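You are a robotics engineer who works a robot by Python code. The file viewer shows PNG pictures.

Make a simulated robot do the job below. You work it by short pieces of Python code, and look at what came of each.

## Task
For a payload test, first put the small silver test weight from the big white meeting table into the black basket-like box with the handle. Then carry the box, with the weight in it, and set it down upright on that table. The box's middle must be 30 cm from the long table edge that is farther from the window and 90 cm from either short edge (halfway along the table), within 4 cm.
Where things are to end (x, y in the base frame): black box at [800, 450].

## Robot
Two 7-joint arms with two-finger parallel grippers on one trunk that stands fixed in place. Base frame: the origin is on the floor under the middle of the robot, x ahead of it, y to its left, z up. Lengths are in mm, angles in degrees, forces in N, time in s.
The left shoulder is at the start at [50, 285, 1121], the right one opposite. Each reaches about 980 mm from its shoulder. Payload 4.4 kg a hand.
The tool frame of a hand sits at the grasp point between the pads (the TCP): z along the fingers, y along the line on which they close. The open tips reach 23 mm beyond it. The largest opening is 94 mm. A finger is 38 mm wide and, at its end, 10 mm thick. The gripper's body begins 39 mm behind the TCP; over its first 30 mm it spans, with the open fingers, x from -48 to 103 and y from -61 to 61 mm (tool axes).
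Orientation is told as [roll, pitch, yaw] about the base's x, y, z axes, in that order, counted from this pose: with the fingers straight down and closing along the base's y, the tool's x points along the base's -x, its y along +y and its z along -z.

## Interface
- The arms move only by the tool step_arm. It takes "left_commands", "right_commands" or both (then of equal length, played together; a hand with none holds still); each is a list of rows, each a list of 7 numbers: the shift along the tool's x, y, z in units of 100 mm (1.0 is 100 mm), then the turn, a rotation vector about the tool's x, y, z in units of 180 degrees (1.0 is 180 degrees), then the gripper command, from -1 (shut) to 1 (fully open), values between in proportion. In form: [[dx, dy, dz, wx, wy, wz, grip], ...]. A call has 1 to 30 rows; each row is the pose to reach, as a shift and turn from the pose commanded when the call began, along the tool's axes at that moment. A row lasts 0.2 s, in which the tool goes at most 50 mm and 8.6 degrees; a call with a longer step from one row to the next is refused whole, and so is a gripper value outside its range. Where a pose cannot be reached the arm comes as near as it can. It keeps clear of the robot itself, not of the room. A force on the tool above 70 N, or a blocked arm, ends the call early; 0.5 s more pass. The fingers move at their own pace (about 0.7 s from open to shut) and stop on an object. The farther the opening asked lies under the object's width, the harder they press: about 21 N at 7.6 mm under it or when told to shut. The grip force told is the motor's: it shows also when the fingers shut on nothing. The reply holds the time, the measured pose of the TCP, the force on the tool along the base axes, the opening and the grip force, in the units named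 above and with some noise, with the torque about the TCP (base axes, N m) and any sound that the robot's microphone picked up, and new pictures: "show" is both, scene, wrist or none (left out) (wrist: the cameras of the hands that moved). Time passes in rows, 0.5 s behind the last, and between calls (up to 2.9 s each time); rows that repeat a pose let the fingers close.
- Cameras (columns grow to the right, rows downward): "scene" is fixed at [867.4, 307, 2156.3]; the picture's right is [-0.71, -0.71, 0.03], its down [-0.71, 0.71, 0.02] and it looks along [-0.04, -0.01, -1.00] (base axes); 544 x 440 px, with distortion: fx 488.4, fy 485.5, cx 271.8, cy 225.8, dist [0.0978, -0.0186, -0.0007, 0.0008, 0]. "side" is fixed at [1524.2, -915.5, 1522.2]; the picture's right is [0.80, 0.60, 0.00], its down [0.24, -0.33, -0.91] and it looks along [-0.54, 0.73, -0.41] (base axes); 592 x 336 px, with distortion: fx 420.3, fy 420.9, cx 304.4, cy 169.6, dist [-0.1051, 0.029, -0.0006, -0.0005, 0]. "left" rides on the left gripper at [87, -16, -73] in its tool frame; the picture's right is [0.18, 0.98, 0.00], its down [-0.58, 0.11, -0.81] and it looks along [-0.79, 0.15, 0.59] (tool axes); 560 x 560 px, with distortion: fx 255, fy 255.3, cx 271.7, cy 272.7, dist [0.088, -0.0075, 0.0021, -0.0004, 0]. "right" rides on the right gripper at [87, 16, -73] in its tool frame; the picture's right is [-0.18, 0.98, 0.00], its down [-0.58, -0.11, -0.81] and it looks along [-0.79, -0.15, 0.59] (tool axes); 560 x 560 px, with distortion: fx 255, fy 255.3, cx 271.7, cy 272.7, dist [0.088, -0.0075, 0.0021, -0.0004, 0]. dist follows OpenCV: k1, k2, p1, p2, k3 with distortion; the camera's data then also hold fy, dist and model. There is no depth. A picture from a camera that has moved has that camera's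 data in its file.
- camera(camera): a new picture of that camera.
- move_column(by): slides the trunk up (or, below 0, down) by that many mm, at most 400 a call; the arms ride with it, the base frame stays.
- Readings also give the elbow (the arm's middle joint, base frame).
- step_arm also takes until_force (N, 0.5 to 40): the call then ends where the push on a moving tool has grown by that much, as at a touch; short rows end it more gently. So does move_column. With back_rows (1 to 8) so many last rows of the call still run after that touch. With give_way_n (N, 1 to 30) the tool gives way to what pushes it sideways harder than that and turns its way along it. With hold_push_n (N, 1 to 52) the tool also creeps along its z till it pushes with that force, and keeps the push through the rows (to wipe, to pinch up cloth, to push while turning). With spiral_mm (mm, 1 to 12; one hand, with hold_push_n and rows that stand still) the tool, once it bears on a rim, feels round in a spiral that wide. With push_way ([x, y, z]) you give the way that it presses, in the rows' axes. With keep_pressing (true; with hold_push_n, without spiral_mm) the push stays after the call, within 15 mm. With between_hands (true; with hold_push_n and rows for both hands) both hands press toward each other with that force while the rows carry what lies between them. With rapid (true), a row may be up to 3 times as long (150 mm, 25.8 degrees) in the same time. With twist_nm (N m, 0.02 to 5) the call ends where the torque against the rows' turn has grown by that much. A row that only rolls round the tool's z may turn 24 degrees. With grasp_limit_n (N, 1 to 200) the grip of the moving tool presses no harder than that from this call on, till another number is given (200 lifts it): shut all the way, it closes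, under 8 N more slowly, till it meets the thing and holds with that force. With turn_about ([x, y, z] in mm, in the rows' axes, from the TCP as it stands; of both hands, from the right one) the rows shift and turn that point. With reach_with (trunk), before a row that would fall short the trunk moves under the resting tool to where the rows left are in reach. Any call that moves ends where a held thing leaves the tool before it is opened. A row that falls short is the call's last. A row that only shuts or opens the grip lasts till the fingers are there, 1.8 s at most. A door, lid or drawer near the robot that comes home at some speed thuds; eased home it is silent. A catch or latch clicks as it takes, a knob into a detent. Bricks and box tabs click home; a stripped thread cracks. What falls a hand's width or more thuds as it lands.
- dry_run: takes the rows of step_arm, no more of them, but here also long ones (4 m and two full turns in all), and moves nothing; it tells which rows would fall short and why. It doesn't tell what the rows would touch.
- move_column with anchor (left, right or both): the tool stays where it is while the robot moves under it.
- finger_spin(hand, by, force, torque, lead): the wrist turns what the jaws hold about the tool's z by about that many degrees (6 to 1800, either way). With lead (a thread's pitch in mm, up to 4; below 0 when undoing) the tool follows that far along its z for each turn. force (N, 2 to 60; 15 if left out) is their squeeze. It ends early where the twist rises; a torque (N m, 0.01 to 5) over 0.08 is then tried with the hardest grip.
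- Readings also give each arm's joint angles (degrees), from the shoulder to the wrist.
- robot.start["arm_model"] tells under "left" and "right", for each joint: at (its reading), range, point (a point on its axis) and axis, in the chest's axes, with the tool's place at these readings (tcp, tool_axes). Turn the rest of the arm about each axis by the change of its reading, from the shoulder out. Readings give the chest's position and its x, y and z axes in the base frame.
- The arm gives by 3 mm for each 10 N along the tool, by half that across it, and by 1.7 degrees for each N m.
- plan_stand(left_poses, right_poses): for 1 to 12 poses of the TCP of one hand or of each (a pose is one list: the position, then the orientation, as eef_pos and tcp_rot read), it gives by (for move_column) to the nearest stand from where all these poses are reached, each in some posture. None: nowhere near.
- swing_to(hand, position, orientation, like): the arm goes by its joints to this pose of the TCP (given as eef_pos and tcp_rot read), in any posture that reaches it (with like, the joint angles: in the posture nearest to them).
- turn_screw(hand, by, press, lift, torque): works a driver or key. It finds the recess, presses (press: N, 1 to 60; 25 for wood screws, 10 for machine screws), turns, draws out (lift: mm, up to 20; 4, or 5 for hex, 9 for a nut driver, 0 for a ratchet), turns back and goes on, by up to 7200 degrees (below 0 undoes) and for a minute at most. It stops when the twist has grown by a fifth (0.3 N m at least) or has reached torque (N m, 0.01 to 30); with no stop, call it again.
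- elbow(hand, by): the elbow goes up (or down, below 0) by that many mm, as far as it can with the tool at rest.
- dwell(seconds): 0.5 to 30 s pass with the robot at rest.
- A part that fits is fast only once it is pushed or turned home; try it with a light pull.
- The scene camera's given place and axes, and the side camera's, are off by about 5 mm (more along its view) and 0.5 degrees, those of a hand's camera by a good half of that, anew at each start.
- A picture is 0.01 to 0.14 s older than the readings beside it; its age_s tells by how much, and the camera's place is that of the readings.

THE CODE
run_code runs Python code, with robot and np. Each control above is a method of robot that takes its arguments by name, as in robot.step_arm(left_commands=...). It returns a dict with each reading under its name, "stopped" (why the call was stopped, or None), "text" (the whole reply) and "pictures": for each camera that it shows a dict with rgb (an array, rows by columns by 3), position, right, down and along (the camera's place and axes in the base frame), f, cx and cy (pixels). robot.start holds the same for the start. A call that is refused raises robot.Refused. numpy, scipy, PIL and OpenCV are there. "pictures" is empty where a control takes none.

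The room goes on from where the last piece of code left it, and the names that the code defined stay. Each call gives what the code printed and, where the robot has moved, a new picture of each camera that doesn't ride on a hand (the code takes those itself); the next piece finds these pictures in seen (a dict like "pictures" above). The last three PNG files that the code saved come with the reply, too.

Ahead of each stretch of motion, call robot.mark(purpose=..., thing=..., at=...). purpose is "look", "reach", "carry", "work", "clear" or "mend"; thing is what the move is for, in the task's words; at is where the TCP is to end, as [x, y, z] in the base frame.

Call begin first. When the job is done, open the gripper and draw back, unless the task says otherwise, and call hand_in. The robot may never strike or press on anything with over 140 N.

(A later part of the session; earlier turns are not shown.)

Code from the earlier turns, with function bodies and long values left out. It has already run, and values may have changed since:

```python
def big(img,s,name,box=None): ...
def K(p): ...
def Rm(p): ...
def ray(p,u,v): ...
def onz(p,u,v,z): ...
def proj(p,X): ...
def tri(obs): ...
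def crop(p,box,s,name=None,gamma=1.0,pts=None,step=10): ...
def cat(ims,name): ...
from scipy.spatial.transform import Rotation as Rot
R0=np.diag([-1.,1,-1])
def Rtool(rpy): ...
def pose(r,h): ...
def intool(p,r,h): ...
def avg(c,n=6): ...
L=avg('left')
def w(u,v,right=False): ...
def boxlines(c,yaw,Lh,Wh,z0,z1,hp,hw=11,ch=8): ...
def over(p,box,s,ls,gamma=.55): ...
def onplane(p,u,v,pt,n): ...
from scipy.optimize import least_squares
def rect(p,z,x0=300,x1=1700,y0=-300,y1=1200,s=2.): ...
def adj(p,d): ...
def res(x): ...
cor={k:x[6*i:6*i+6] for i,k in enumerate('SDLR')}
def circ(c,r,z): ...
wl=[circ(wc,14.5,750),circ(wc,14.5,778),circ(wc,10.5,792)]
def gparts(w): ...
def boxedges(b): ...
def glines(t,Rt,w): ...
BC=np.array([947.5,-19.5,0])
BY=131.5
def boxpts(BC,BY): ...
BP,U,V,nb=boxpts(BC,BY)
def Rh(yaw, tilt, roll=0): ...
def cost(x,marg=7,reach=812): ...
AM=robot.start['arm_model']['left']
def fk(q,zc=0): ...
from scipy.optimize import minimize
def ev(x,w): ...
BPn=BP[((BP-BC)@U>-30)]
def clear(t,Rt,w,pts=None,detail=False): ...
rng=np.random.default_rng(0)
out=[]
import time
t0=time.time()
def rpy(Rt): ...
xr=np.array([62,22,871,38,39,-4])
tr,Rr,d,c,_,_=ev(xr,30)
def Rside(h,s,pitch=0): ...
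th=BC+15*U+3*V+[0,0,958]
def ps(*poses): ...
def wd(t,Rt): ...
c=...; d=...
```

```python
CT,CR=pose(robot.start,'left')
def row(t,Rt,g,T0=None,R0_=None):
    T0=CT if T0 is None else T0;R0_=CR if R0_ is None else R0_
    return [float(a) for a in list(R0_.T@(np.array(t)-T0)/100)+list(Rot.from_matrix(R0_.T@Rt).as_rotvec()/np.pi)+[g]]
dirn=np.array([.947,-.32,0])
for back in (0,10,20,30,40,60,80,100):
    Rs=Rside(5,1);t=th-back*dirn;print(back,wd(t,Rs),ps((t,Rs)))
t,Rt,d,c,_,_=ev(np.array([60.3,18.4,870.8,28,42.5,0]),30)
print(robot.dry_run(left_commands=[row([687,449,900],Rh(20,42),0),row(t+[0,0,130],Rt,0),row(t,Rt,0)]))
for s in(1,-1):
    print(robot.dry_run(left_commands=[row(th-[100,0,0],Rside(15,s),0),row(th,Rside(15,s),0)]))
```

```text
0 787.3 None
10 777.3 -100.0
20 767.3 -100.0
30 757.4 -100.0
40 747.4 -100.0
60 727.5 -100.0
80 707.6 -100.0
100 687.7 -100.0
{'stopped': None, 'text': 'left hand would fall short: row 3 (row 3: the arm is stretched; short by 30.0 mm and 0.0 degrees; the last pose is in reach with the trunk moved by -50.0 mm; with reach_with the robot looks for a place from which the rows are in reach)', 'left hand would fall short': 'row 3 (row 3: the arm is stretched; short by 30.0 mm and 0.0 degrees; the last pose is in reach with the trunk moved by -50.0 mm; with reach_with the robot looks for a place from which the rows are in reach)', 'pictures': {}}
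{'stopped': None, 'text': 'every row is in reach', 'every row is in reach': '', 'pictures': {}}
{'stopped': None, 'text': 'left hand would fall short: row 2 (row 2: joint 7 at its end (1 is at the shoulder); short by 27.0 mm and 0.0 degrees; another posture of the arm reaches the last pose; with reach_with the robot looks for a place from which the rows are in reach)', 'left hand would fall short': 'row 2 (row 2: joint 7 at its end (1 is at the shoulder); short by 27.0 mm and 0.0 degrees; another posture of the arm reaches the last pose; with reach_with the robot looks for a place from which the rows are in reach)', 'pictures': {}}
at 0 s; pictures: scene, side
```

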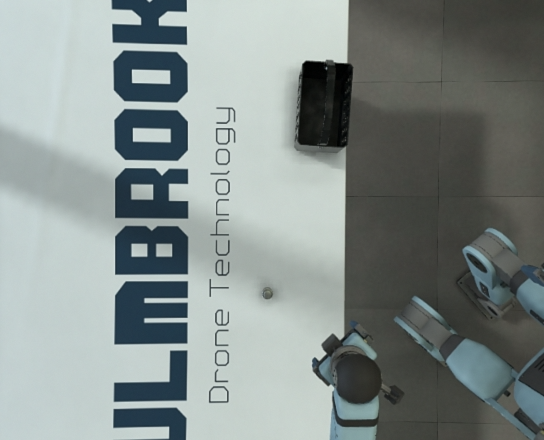

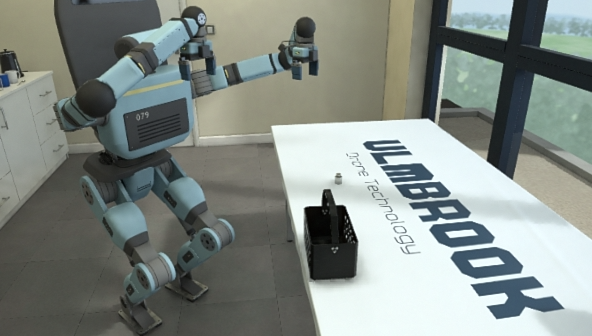

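```python
from scipy.spatial.transform import Slerp
from scipy.interpolate import PchipInterpolator,CubicSpline
def gcmd(w): return float(np.clip(2*w/94-1,-1,1))
def path(way,speed=42,rot=7.5,ease=True,nmin=2,start=None):
    # way: list of (t,R,opening); smooth path through them
    T0,R00,W0=start or (CT,CR,CW)
    ts=np.array([T0]+[w[0] for w in way],float);Rs=Rot.from_matrix([R00]+[w[1] for w in way]);ws=[W0]+[w[2] for w in way]
    seg=[max(np.linalg.norm(ts[i+1]-ts[i])/speed,np.degrees((Rs[i].inv()*Rs[i+1]).magnitude())/rot,1e-3) for i in range(len(way))]
    s=np.r_[0,np.cumsum(seg)];f=PchipInterpolator(s,ts);sl=Slerp(s,Rs)
    n=max(nmin,int(np.ceil(s[-1]))+(2 if ease else 0))
    while True:
        wv=np.ones(n)
        if ease and n>=4: wv[0]=.45;wv[-1]=.3;wv[-2]=.7
        ss=np.minimum(np.cumsum(wv)/wv.sum()*s[-1],s[-1])
        out=[(f(a),sl(a).as_matrix(),float(np.interp(a,s,ws))) for a in ss]
        pp=[(T0,R00,W0)]+out
        if all(np.linalg.norm(b[0]-a[0])<49 and np.degrees(Rot.from_matrix(a[1].T@b[1]).magnitude())<8.4 for a,b in zip(pp,pp[1:])): return out
        n+=1
def rows(pl): return [row(t,Rt,gcmd(w)) for t,Rt,w in pl]
def show(r):
    print('stopped',r['stopped'],'| t',r['time'],'| pos',r['left_eef_pos'],r['left_tcp_rot'],'| cmd',CT.round(1),rpy(CR).round(1))
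    print(' F',r['left_contact_force'],'M',r['left_torque'],'open',r['left_opening'],'gf',r['left_grasp_force'],'elbow',r['left_elbow'],'q',r['left_joint angles'],'chest',r['chest position'])
    ex=[k for k in r if k not in robot.start]
    if ex: print({k:r[k] for k in ex})
def go(pl,**kw):
    global CT,CR,CW,last
    r=robot.step_arm(left_commands=rows(pl),show='wrist',**kw);last=r
    if r['stopped']: CT,CR=pose(r,'left')
    else: CT,CR=pl[-1][0].copy(),pl[-1][1].copy()
    CW=pl[-1][2];show(r);return r
CW=94;CR=R0.copy()
RG=Rh(25,41.5);WC=np.array([687,449,781.5]);TG=WC-RG@np.array([18.5,0,23]);print(TG)
robot.mark(purpose='reach',thing='small silver test weight',at=TG.round().tolist())
r=robot.move_column(by=-125);CT,CR=pose(r,'left');show(r)
TP=TG+np.array([-14,-6.5,36])
pl=path([(TP,RG,46)])
print(len(pl),robot.dry_run(left_commands=rows(pl))['text'])
t,Rt,d,c,_,_=ev(np.array([60.3,18.4,870.8,28,42.5,0]),30)
print(robot.dry_run(left_commands=[row(TG,RG,0),row(t+[0,0,100],Rt,0),row(t,Rt,0),row(th-[120,0,0],Rside(15,1),0),row(th,Rside(15,1),0),row([788,459,990],Rside(15,1),0)])['text'])
r=go(pl)
L1=avg('left',4);over(L1,(0,0,560,420),3,wl,1).save('a.png')
```

```text
[685.74514412 448.41485109 810.98445247]
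stopped None | t 2.1 | pos [564.0, 381.6, 1089.4] [0.0, 0.1, -0.1] | cmd [ 564.   381.6 1089.4] [ 0.   0.1 -0.1]
 F [0.3, -0.8, 0.5] M [-0.02, 0.01, -0.01] open 94.0 gf 0.0 elbow [294.2, 616.7, 1077.1] q [107.6, 55.2, -77.9, 95.3, 103.5, -115.2, 44.1] chest [-0.7, -0.1, 996.7]
9 every row is in reach
every row is in reach
stopped None | t 4.7 | pos [672.8, 442.5, 847.2] [0.1, -41.6, 25.0] | cmd [671.7 441.9 847. ] [  0.  -41.5  25. ]
 F [-0.2, -0.4, -0.8] M [0.0, 0.02, 0.01] open 46.1 gf 0.1 elbow [263.1, 645.8, 994.0] q [87.8, 62.1, -91.8, 103.7, 48.4, -72.2, 74.3] chest [-0.4, -0.4, 1000.7]
{"left joints allow a turn about the tool's z of": [260.0, -100.0]}
at 5 s; pictures: scene, side, a.png
```

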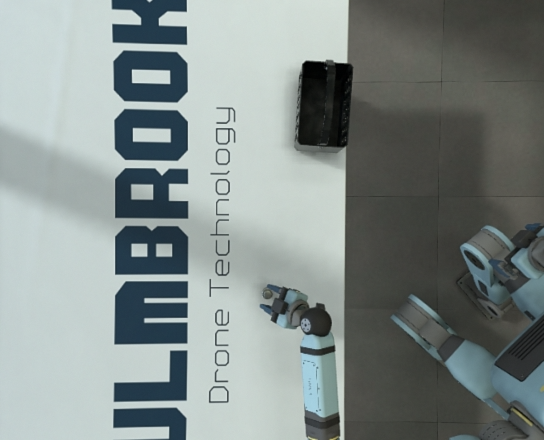

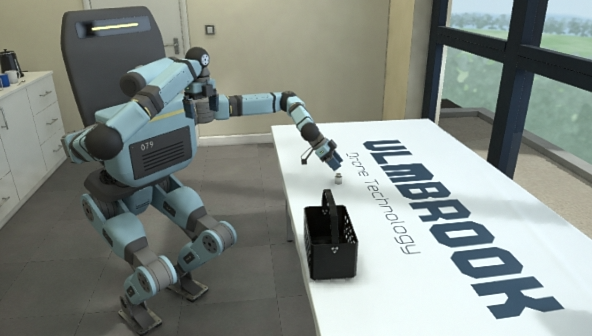

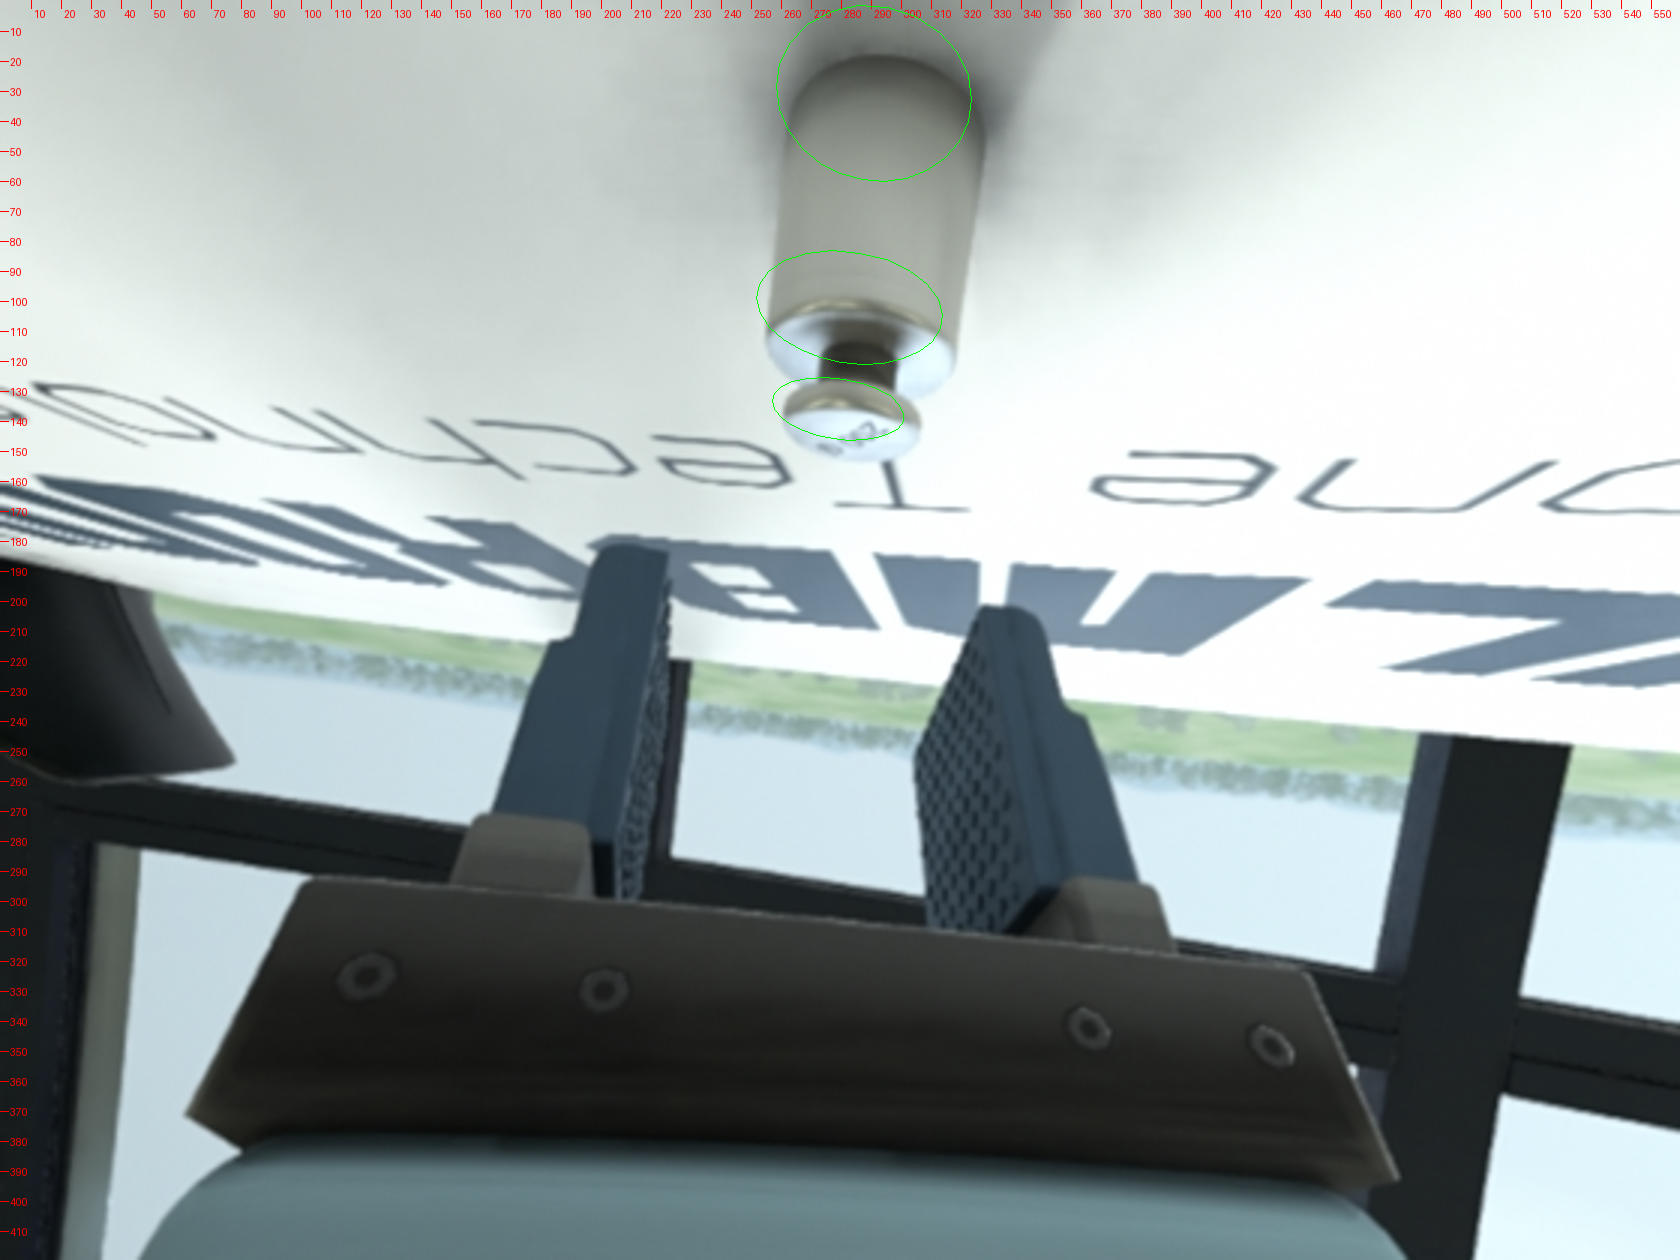

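```python
r1=last;L1t=intool(L1,r1,'left')
pad=lambda w:[[(19,s*w/2,-20),(19,s*w/2,23),(-19,s*w/2,23),(-19,s*w/2,-20)] for s in(-1,1)]+[[(19,s*w/2,23),(19,s*(w/2+10),23)] for s in(-1,1)]
Lt=intool(L,robot.start,'left')
print(L1t['position'],Lt['position'])
cat([over(L1t,(160,165,380,320),6,pad(46.1),.7)],'a.png')
cat([over(Lt,(90,160,190,310),6,pad(94),.7),over(Lt,(330,180,430,330),6,pad(94),.7)],'b.png')
S1=adj(avg('scene'),cor['S']);D1=adj(avg('side'),cor['D']);g1=glines(*pose(r1,'left'),46)
cat([crop(L1,(245,5,345,165),6),over(S1,(250,270,320,340),9,g1[:24]+wl,.7),over(D1,(295,130,355,195),10,g1[:24]+wl,.7)],'c.png')
```

```text
[ 85.05998315 -15.16973881 -74.34284291] [ 86.3025373  -15.15042446 -73.74948606]
at 5 s; pictures: a.png, b.png, c.png
```

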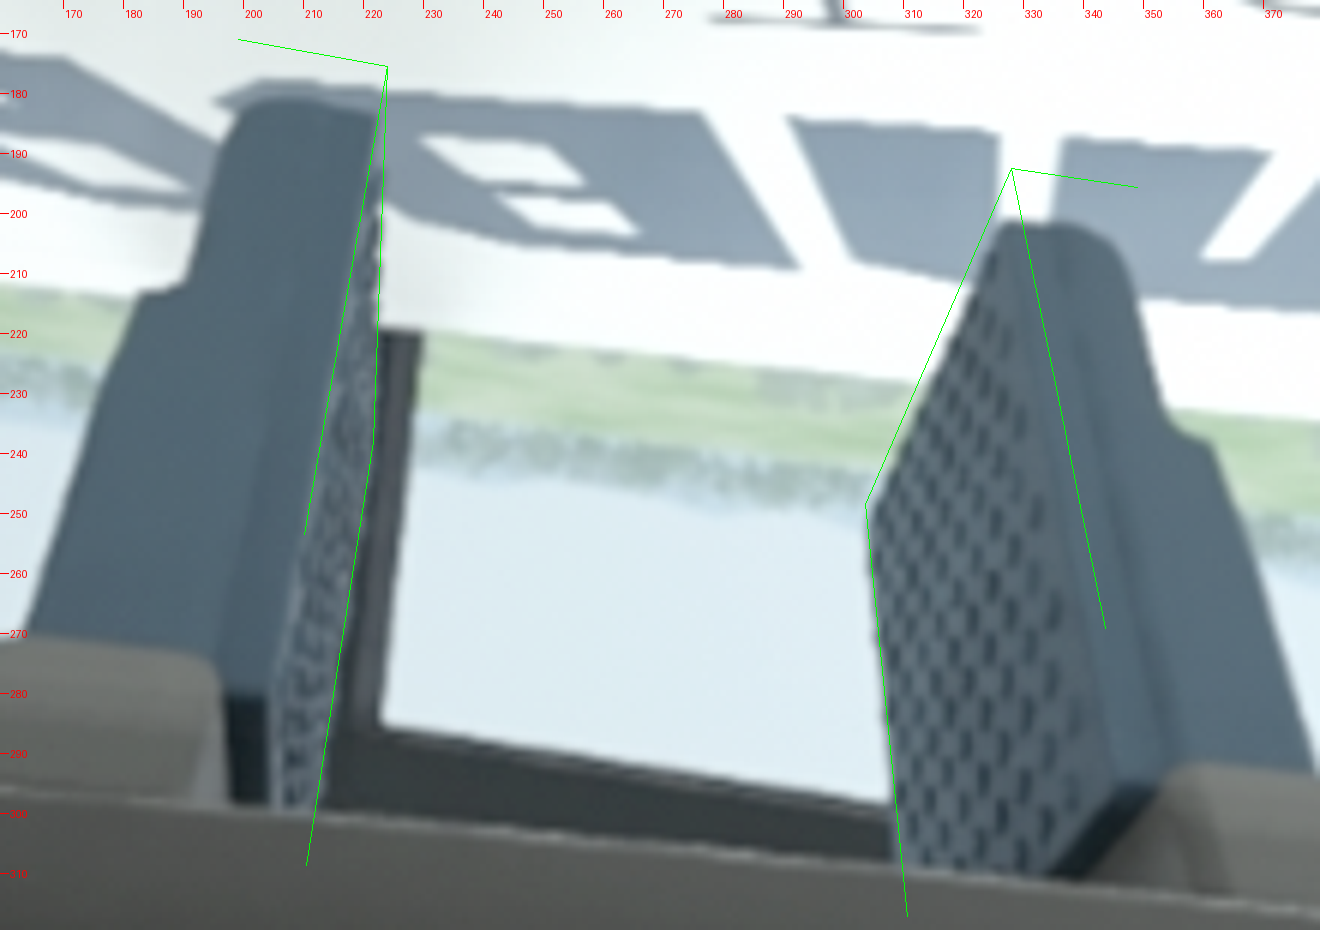

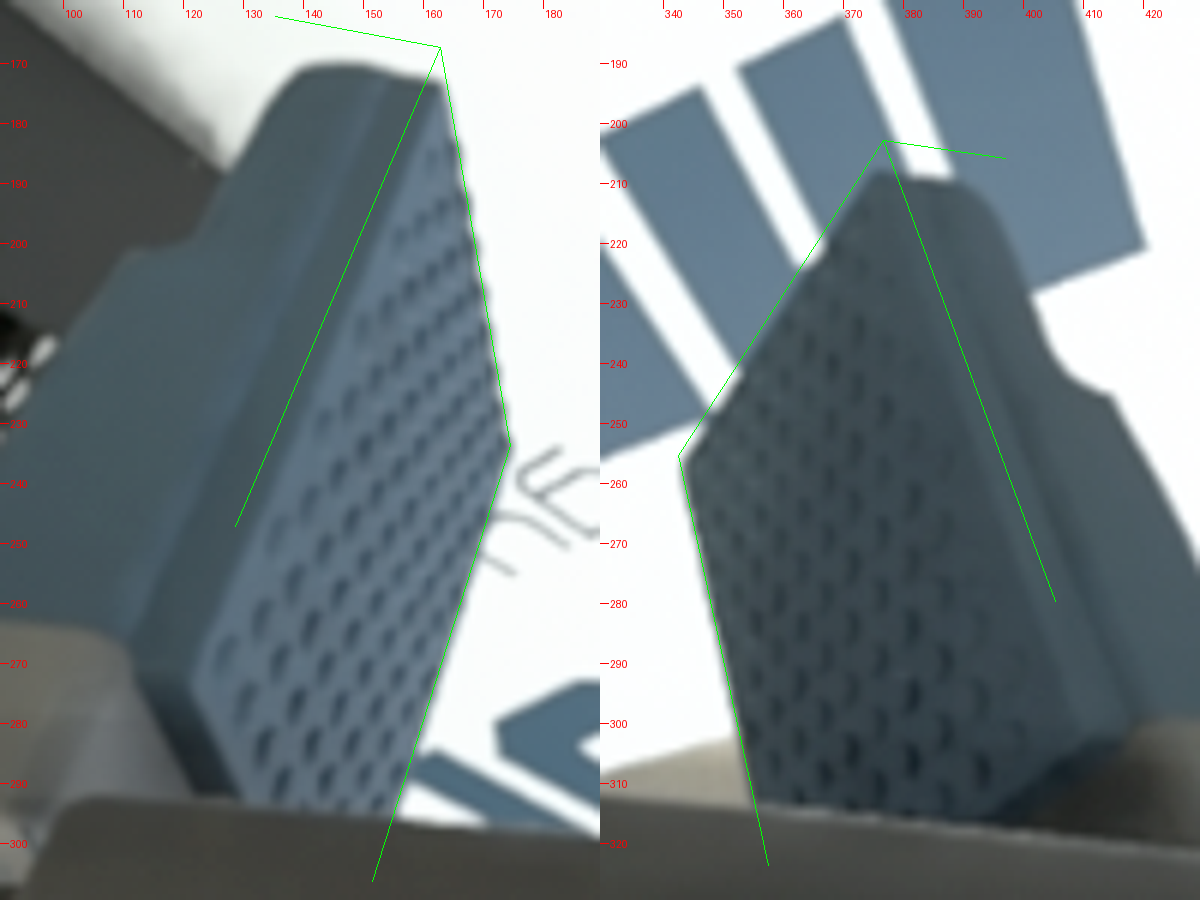

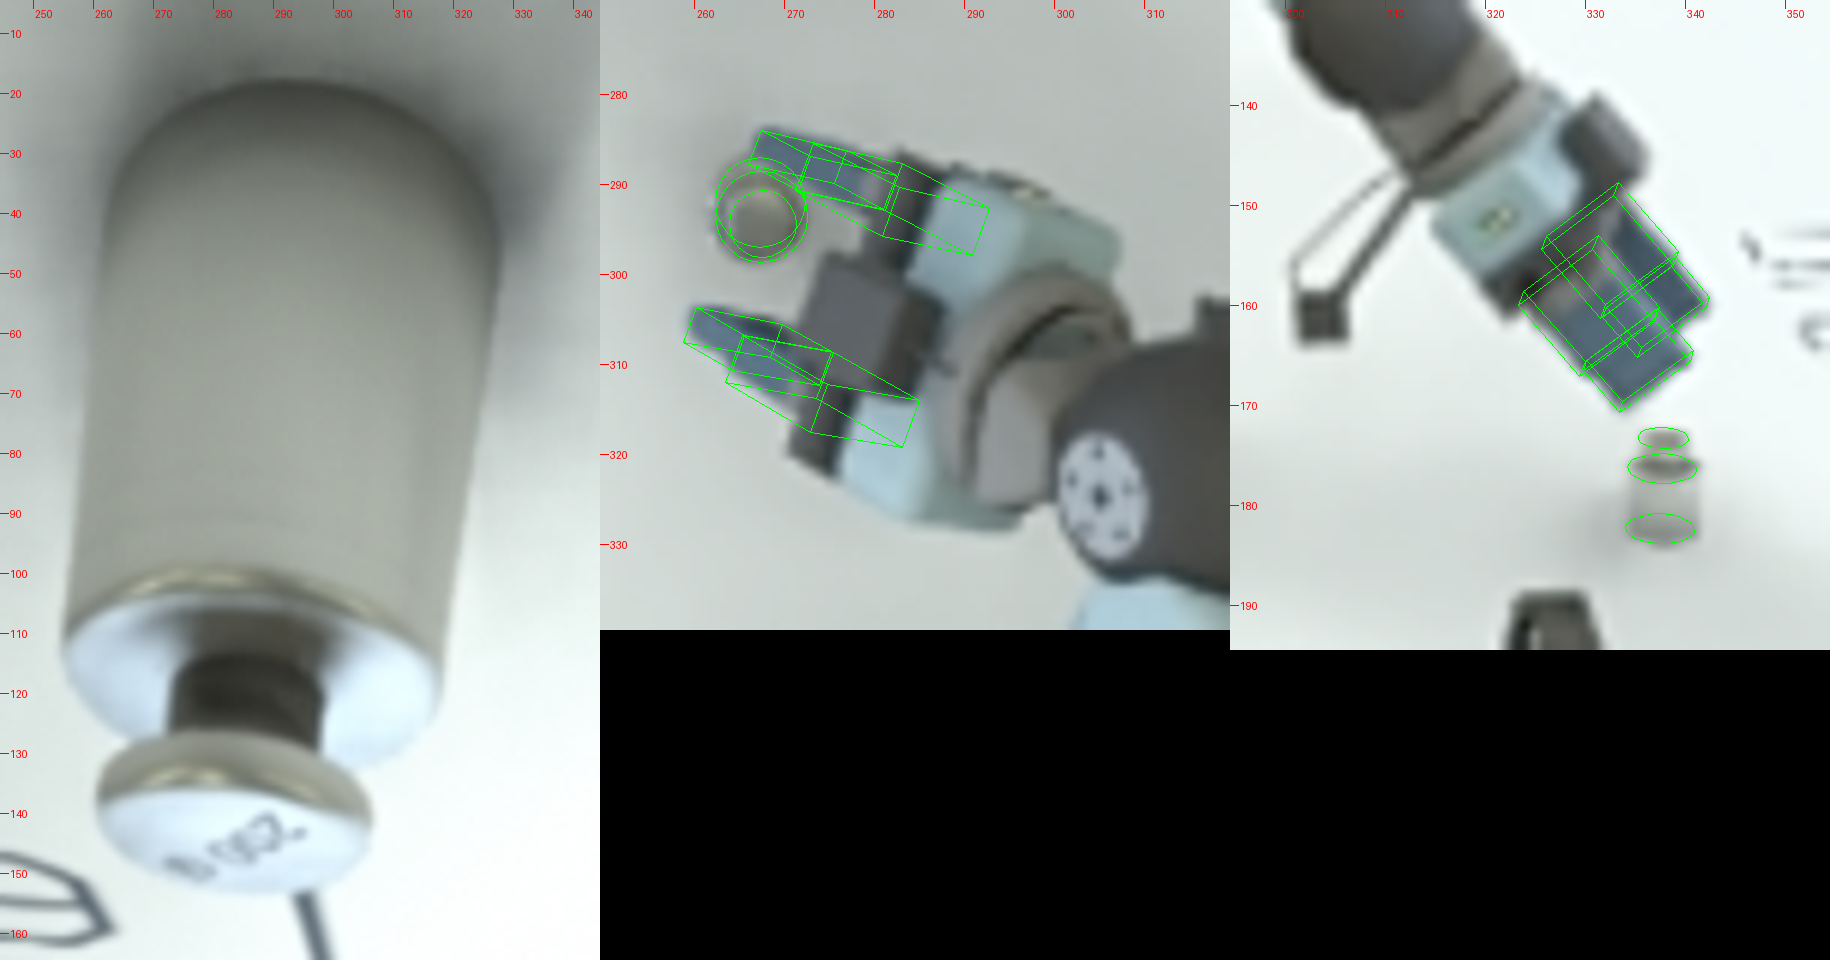

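```python
def fitc(p,pts,c,free):
    # pts on a horizontal circle; returns residuals in mm
    return [np.hypot(*(onz(p,u,v,free[0])[:2]-c))-free[1] for u,v in pts]
base=[(293,17.8),(275,21.5),(265,31),(310,21),(323,32)]
top=[(280,99),(262,104),(300,102),(312,110),(255,115),(262,124),(311,129),(317.5,121)]
kn=[(262,134),(270,128),(281,126.3),(297,130),(305,137)]
kt=[(261,141),(268,148.5),(285,153.3),(300,150.5),(306,143)]
for dz in (0,):
  for prior in (0,1):
    def f(x):
        c=x[:2];r=fitc(L1,base,c,(x[7],x[2]))+fitc(L1,top,c,(x[3],x[2]-.3))+fitc(L1,kn,c,(x[4],x[6]))+fitc(L1,kt,c,(x[5],x[6]))
        return np.r_[r,(c-[688,450])*prior,(x[7]-750)*(1-.9*prior)]
    o=least_squares(f,[688,450,14.5,780,789,791,10,750]);print(o.x.round(1),np.abs(o.fun).max().round(2))
print([robot.camera(camera='left')['pictures']['left']['position'] for i in range(3)])
print(CT+CR@np.array([87,-16,-73]))
```

```text
[691.9 455.1  15.8 780.1 789.2 792.   11.3 750. ] 0.62
[686.9 451.7  15.1 783.  791.7 794.4  10.8 754.3] 1.68
[array([576.9, 380.9, 846.3]), array([576.9, 380.9, 846.3]), array([576.9, 380.9, 846.3])]
[575.61354054 379.43390145 844.01027589]
at 5 s; pictures: none, as the robot has not moved
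```

```python
WC=np.array([686.8,450.3,781.7]);TG=WC-RG@np.array([18.5,0,23])
robot.mark(purpose='reach',thing='small silver test weight',at=TG.round().tolist())
pl=path([(TG,RG,40)],speed=18,nmin=4)
r=go(pl);r2=r
L2_=avg('left',4);S1=adj(avg('scene'),cor['S']);D1=adj(avg('side'),cor['D']);g1=glines(*pose(r,'left'),40)
print(L2_['position'],CT+CR@np.array([87,-16,-73]))
cat([crop(L2_,(180,90,370,270),6,gamma=.8),crop(D1,(320,160,355,195),18,gamma=.7)],'c.png')
```

```text
stopped None | t 6.1 | pos [686.2, 450.1, 812.9] [0.2, -41.5, 25.1] | cmd [685.5 449.7 811.2] [  0.  -41.5  25. ]
 F [0.7, 0.7, 1.0] M [0.0, -0.01, -0.01] open 40.3 gf 0.2 elbow [269.6, 642.2, 975.7] q [84.5, 60.9, -92.3, 100.2, 46.0, -68.7, 74.8] chest [-0.4, -0.4, 1000.7]
{"left joints allow a turn about the tool's z of": [260.0, -100.0]}
[590.3 385.9 810. ] [589.41354054 387.23390145 808.21027589]
at 6 s; pictures: scene, side, c.png
```

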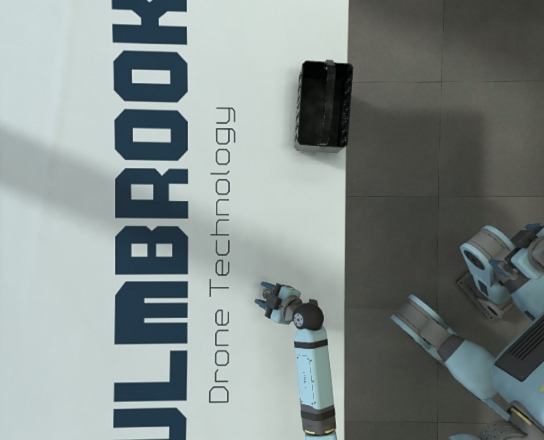

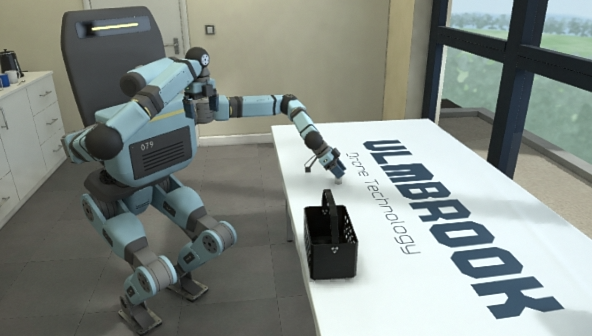

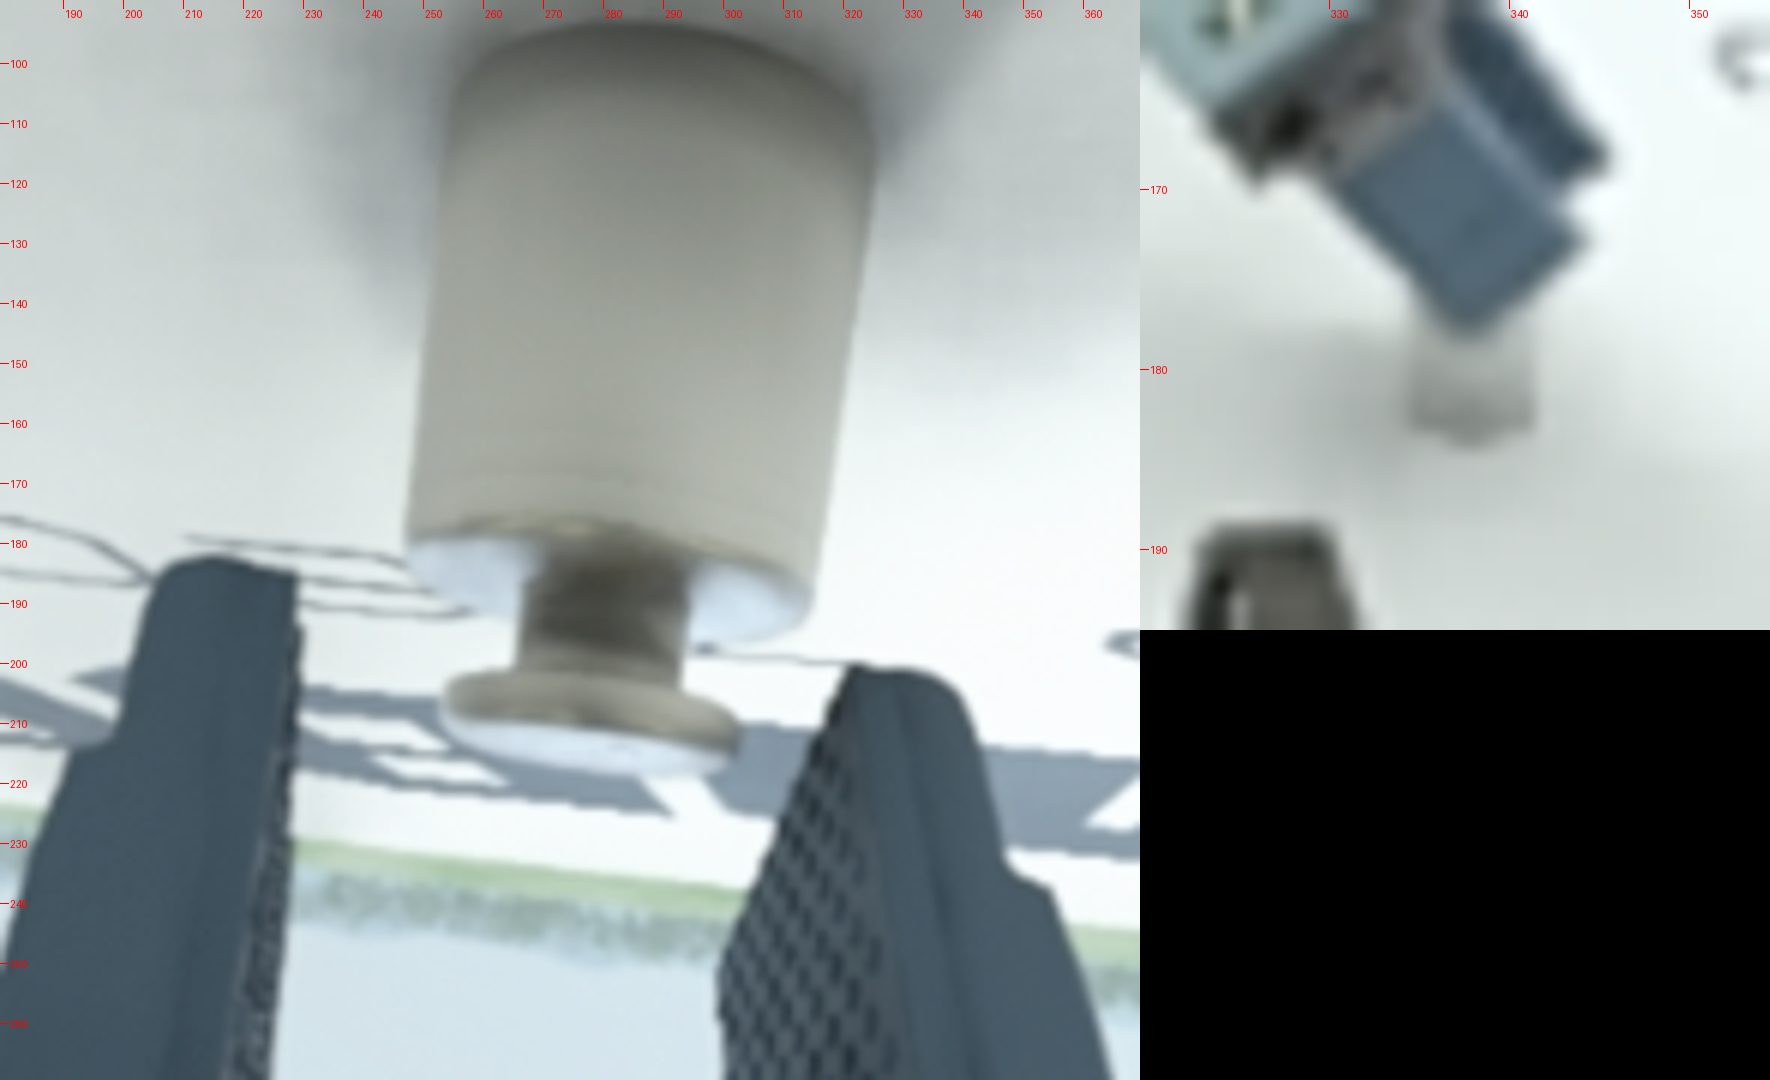

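```python
TG2=TG+2.2*RG[:,1]+[0,0,-.6]
robot.mark(purpose='reach',thing='small silver test weight',at=TG2.round().tolist())
r=go([(TG2,RG,33),(TG2,RG,26),(TG2,RG,0)])
L3=avg('left',4)
crop(L3,(180,90,370,270),6,'c.png',gamma=.8)
```

```text
stopped None | t 7.1 | pos [686.0, 451.6, 812.1] [0.2, -41.7, 25.0] | cmd [684.6 451.7 810.6] [  0.  -41.5  25. ]
 F [-0.5, -0.7, 0.4] M [-0.01, 0.03, 0.01] open 22.0 gf 20.7 elbow [267.9, 644.5, 977.5] q [84.5, 61.1, -92.2, 100.3, 46.0, -68.6, 74.7] chest [-0.4, -0.5, 1000.7]
{'left_mean force': [0.25, 0.03, 0.66], 'right_mean force': [-0.19, -0.16, 0.0], "left joints allow a turn about the tool's z of": [260.0, -100.0]}
at 7 s; pictures: scene, side, c.png
```

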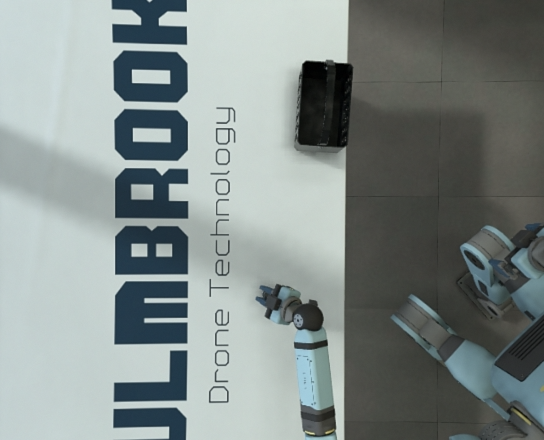

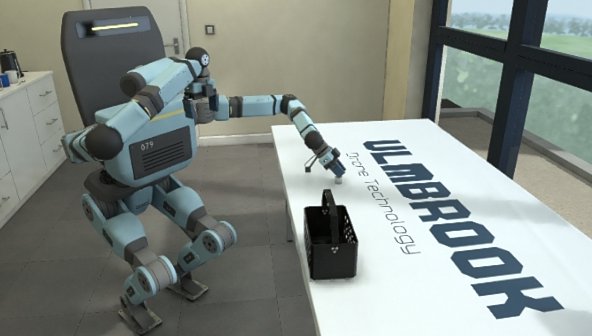

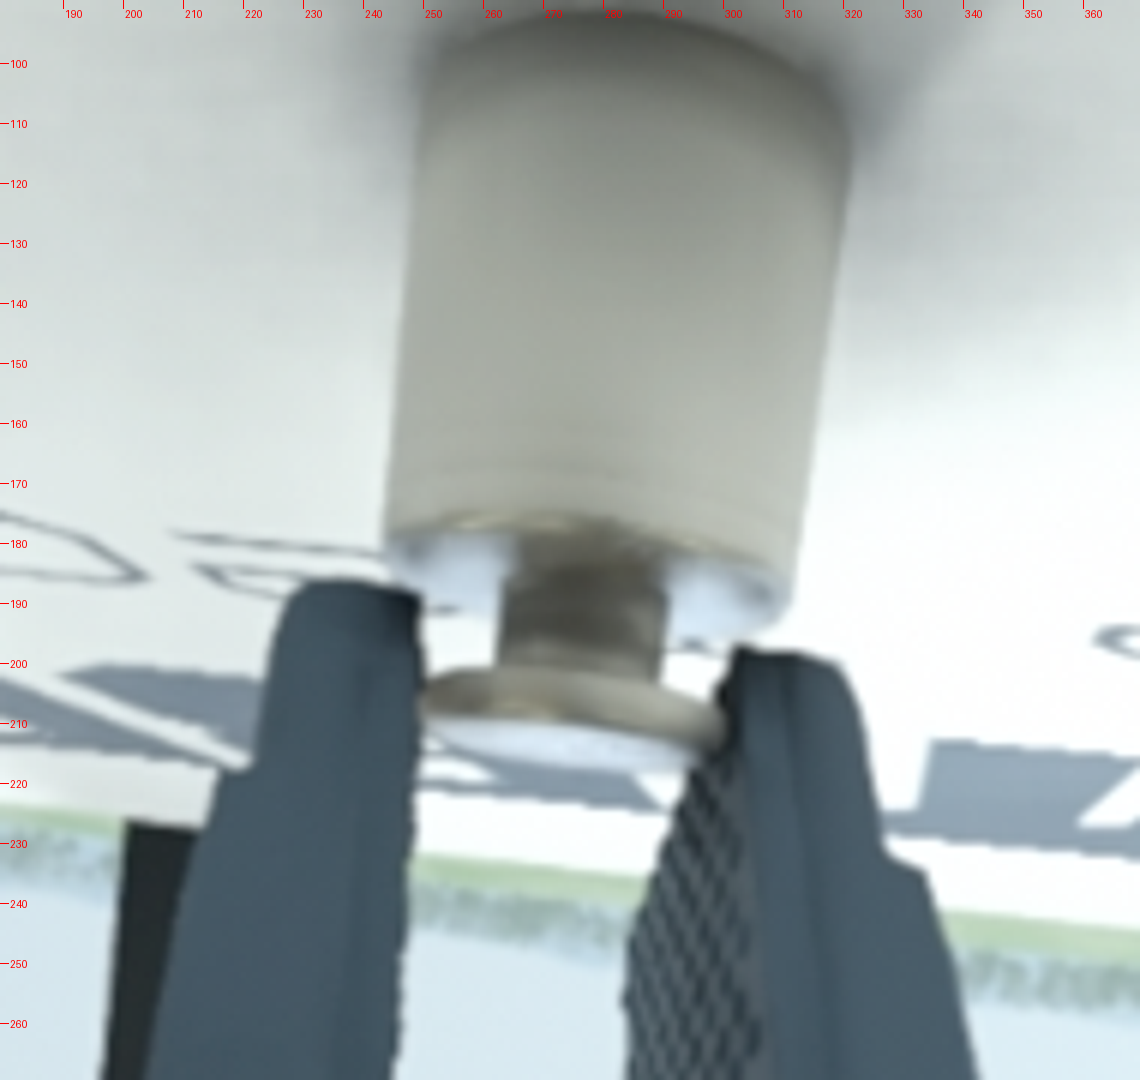

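```python
wax=RG.T@np.array([0,0,-1.]);wtop=np.array([18.5,0,23])+1.0*wax   # weight's shoulder in tool axes
def wclear(t,Rt,pts):
    q=(pts-t)@Rt-wtop;h=q@wax;rr=np.linalg.norm(q-np.outer(h,wax),axis=1)
    d=np.stack([rr-16,np.abs(h-15.5)-15.5],1);return (np.linalg.norm(np.maximum(d,0),axis=1)+np.minimum(d.max(1),0)).min()
def X2P(x): return BC+x[0]*U+x[1]*V+[0,0,x[2]],Rh(*x[3:])
def cl(x,w=22):
    t,Rt=X2P(x);return np.r_[clear(t,Rt,w,BPn,True),wclear(t,Rt,BPn)]
def best_final(marg,reach,rollmax):
    best=None
    for k in range(6):
        x0=np.array([rng.uniform(55,70),rng.uniform(20,30),rng.uniform(870,885),rng.uniform(30,50),rng.uniform(30,42),0])
        def con(x):
            t,Rt,d,c,ins,low=ev(x,30);return np.r_[reach-d,c-marg,ins]
        o=minimize(lambda x:x[2]+.05*(x[4]-41.5)**2,x0,method='SLSQP',bounds=[(20,90),(0,50),(840,900),(0,70),(5,55),(-rollmax-.01,.01)],constraints={'type':'ineq','fun':con},options={'maxiter':60,'eps':.2})
        if con(o.x).min()>-.5 and (best is None or o.fun<best.fun):best=o
    return best.x
xf=best_final(5,814,4);print(xf.round(1),cl(xf,30).round(1))
xs=np.array([75,85,965,28,41.5,0.])
def mk(y): return np.vstack([xs,y.reshape(-1,6),xf])
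def samples(W,n=5): return np.vstack([np.linspace(a,b,n,endpoint=False) for a,b in zip(W[:-1],W[1:])])
y0=np.array([[70,45,945,28,41.5,0],[65,28,920,28,41.5,0],[62,25,890,29,41.5,-2]],float)
def obj(y):
    W=mk(y);c=np.array([cl(x).min() for x in samples(W)]);d=np.array([wd(*X2P(x)) for x in W])
    return np.sum(np.maximum(0,14-c)**2)+np.sum(np.maximum(0,d-812)**2)+.01*np.sum(np.diff(W[:,:3],axis=0)**2)+.5*np.sum(np.diff(W[:,3:],axis=0)**2)
o=minimize(obj,y0.ravel(),method='L-BFGS-B',options={'eps':.3,'maxiter':40});W=mk(o.x);print(W.round(1))
for x in samples(W,3):print(x.round(),cl(x).round(),wd(*X2P(x)))
```

```text
[ 59.7  21.5 870.3  32.6  40.   -4. ] [16.6 21.2  8.2  5.   5.   5.  51.4 53.  31.8 23.7]
[[ 7.500e+01  8.500e+01  9.650e+02  2.800e+01  4.150e+01  0.000e+00]
 [ 6.300e+01  6.000e+01  9.607e+02  3.090e+01  4.800e+01 -4.000e-01]
 [ 4.220e+01  3.110e+01  9.112e+02  3.130e+01  5.080e+01 -3.800e+00]
 [ 4.780e+01  3.900e+01  9.070e+02  3.350e+01  4.900e+01 -3.300e+00]
 [ 5.970e+01  2.150e+01  8.703e+02  3.260e+01  4.000e+01 -4.000e+00]]
[ 75.  85. 965.  28.  42.   0.] [ 46.  49.  67.  67. 100.  97. 144. 162. 125.  29.] 775.4
[ 71.  77. 964.  29.  44.  -0.] [ 38.  40.  59.  59.  93.  91. 134. 154. 117.  27.] 780.9
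[ 67.  68. 962.  30.  46.  -0.] [ 30.  32.  51.  51.  86.  85. 124. 145. 110.  26.] 786.5
[ 63.  60. 961.  31.  48.  -0.] [ 21.  23.  43.  43.  79.  79. 115. 137. 102.  23.] 792.4
[ 56.  50. 944.  31.  49.  -2.] [  7.  20.  26.  30.  61.  61.  96. 119.  85.   8.] 799.1
[ 49.  41. 928.  31.  50.  -3.] [ 13.  25.  13.  25.  44.  42.  78. 100.  70.  14.] 805.9
[ 42.  31. 911.  31.  51.  -4.] [23. 26. 17. 25. 28. 24. 62. 81. 56. 21.] 812.7
[ 44.  34. 910.  32.  50.  -4.] [24. 24. 19. 23. 30. 25. 65. 83. 58. 18.] 812.2
[ 46.  36. 908.  33.  50.  -3.] [24. 21. 20. 21. 33. 27. 67. 85. 61. 15.] 811.6
[ 48.  39. 907.  33.  49.  -3.] [21. 18. 20. 19. 35. 28. 70. 86. 63. 12.] 811.1
[ 52.  33. 895.  33.  46.  -3.] [19. 14. 16. 12. 25. 16. 64. 76. 52. 16.] 811.6
[ 56.  27. 883.  33.  43.  -4.] [23. 17. 12.  8. 16.  6. 57. 65. 42. 21.] 812.6
at 7 s; pictures: none, as the robot has not moved
```

```python
xa=np.array([64,64,957,30,44,0.])
W=np.array([xa,[57,44,938,31,45,-1],[54,32,906,32,45,-3],xf])
print([ (cl(x).min().round(),wd(*X2P(x))) for x in samples(W,4)])
ta,Ra=X2P(xa)
pl=path([(TG2+[3,-8,45],RG,0),(np.array([760,220,935.]),Rh(27,42.5),0),(BC+150*U+68*V+[0,0,960],Rh(29,43.5),0),(ta,Ra,0)],speed=36)
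print(len(pl),[round(min(clear(t,Rt,22),wclear(t,Rt,BP))) for t,Rt,w in pl])
print(robot.dry_run(left_commands=rows(pl+[(*X2P(x),0) for x in W[1:]]))['text'])
robot.mark(purpose='carry',thing='small silver test weight',at=X2P(xf)[0].round().tolist())
r=go(pl);r4=r
L4=avg('left',4);S1=adj(avg('scene'),cor['S']);D1=adj(avg('side'),cor['D']);g1=glines(*pose(r,'left'),22)
def dens(ls,n=8): return [np.vstack([np.linspace(a,b,n) for a,b in zip(l[:-1],l[1:])]) for l in ls]
ls=boxlines(BC,BY,106,64,756,875,[(104,875),(104,903),(80,942),(50,959)],hw=10,ch=7)
over(L4,(0,0,560,330),3,dens(ls),.7).save('a.png')
cat([over(S1,(280,45,400,180),7,ls+g1,.6),over(D1,(255,140,375,295),6,ls+g1,.6)],'b.png')
```

```text
[(np.float64(20.0), 793.6), (np.float64(15.0), 796.7), (np.float64(10.0), 799.7), (np.float64(6.0), 802.8), (np.float64(7.0), 805.9), (np.float64(9.0), 807.0), (np.float64(10.0), 808.1), (np.float64(11.0), 809.3), (np.float64(13.0), 810.4), (np.float64(12.0), 811.2), (np.float64(5.0), 812.1), (np.float64(3.0), 813.0)]
18 [382, 376, 362, 340, 312, 279, 244, 211, 181, 155, 127, 101, 74, 49, 29, 23, 21, 20]
every row is in reach
stopped stopped in row 7 (left hand): the held thing left the tool; the commanded pose is now the measured one | t 8.8 | pos [717.8, 370.3, 899.7] [-0.4, -42.0, 26.1] | cmd [717.8 370.3 899.7] [ -0.4 -42.   26.1]
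 F [0.7, -0.7, -0.7] M [-0.03, 0.0, -0.01] open 0.2 gf 16.0 elbow [328.3, 597.8, 1006.5] q [94.0, 51.1, -91.3, 97.7, 52.1, -79.3, 76.1] chest [0.6, 2.4, 989.8]
{"left joints allow a turn about the tool's z of": [260.0, -180.0], 'heard': 'thud', 'stopped in row 7 (left hand)': 'the held thing left the tool; the commanded pose is now the measured one'}
at 9 s; pictures: scene, side, a.png, b.png
```

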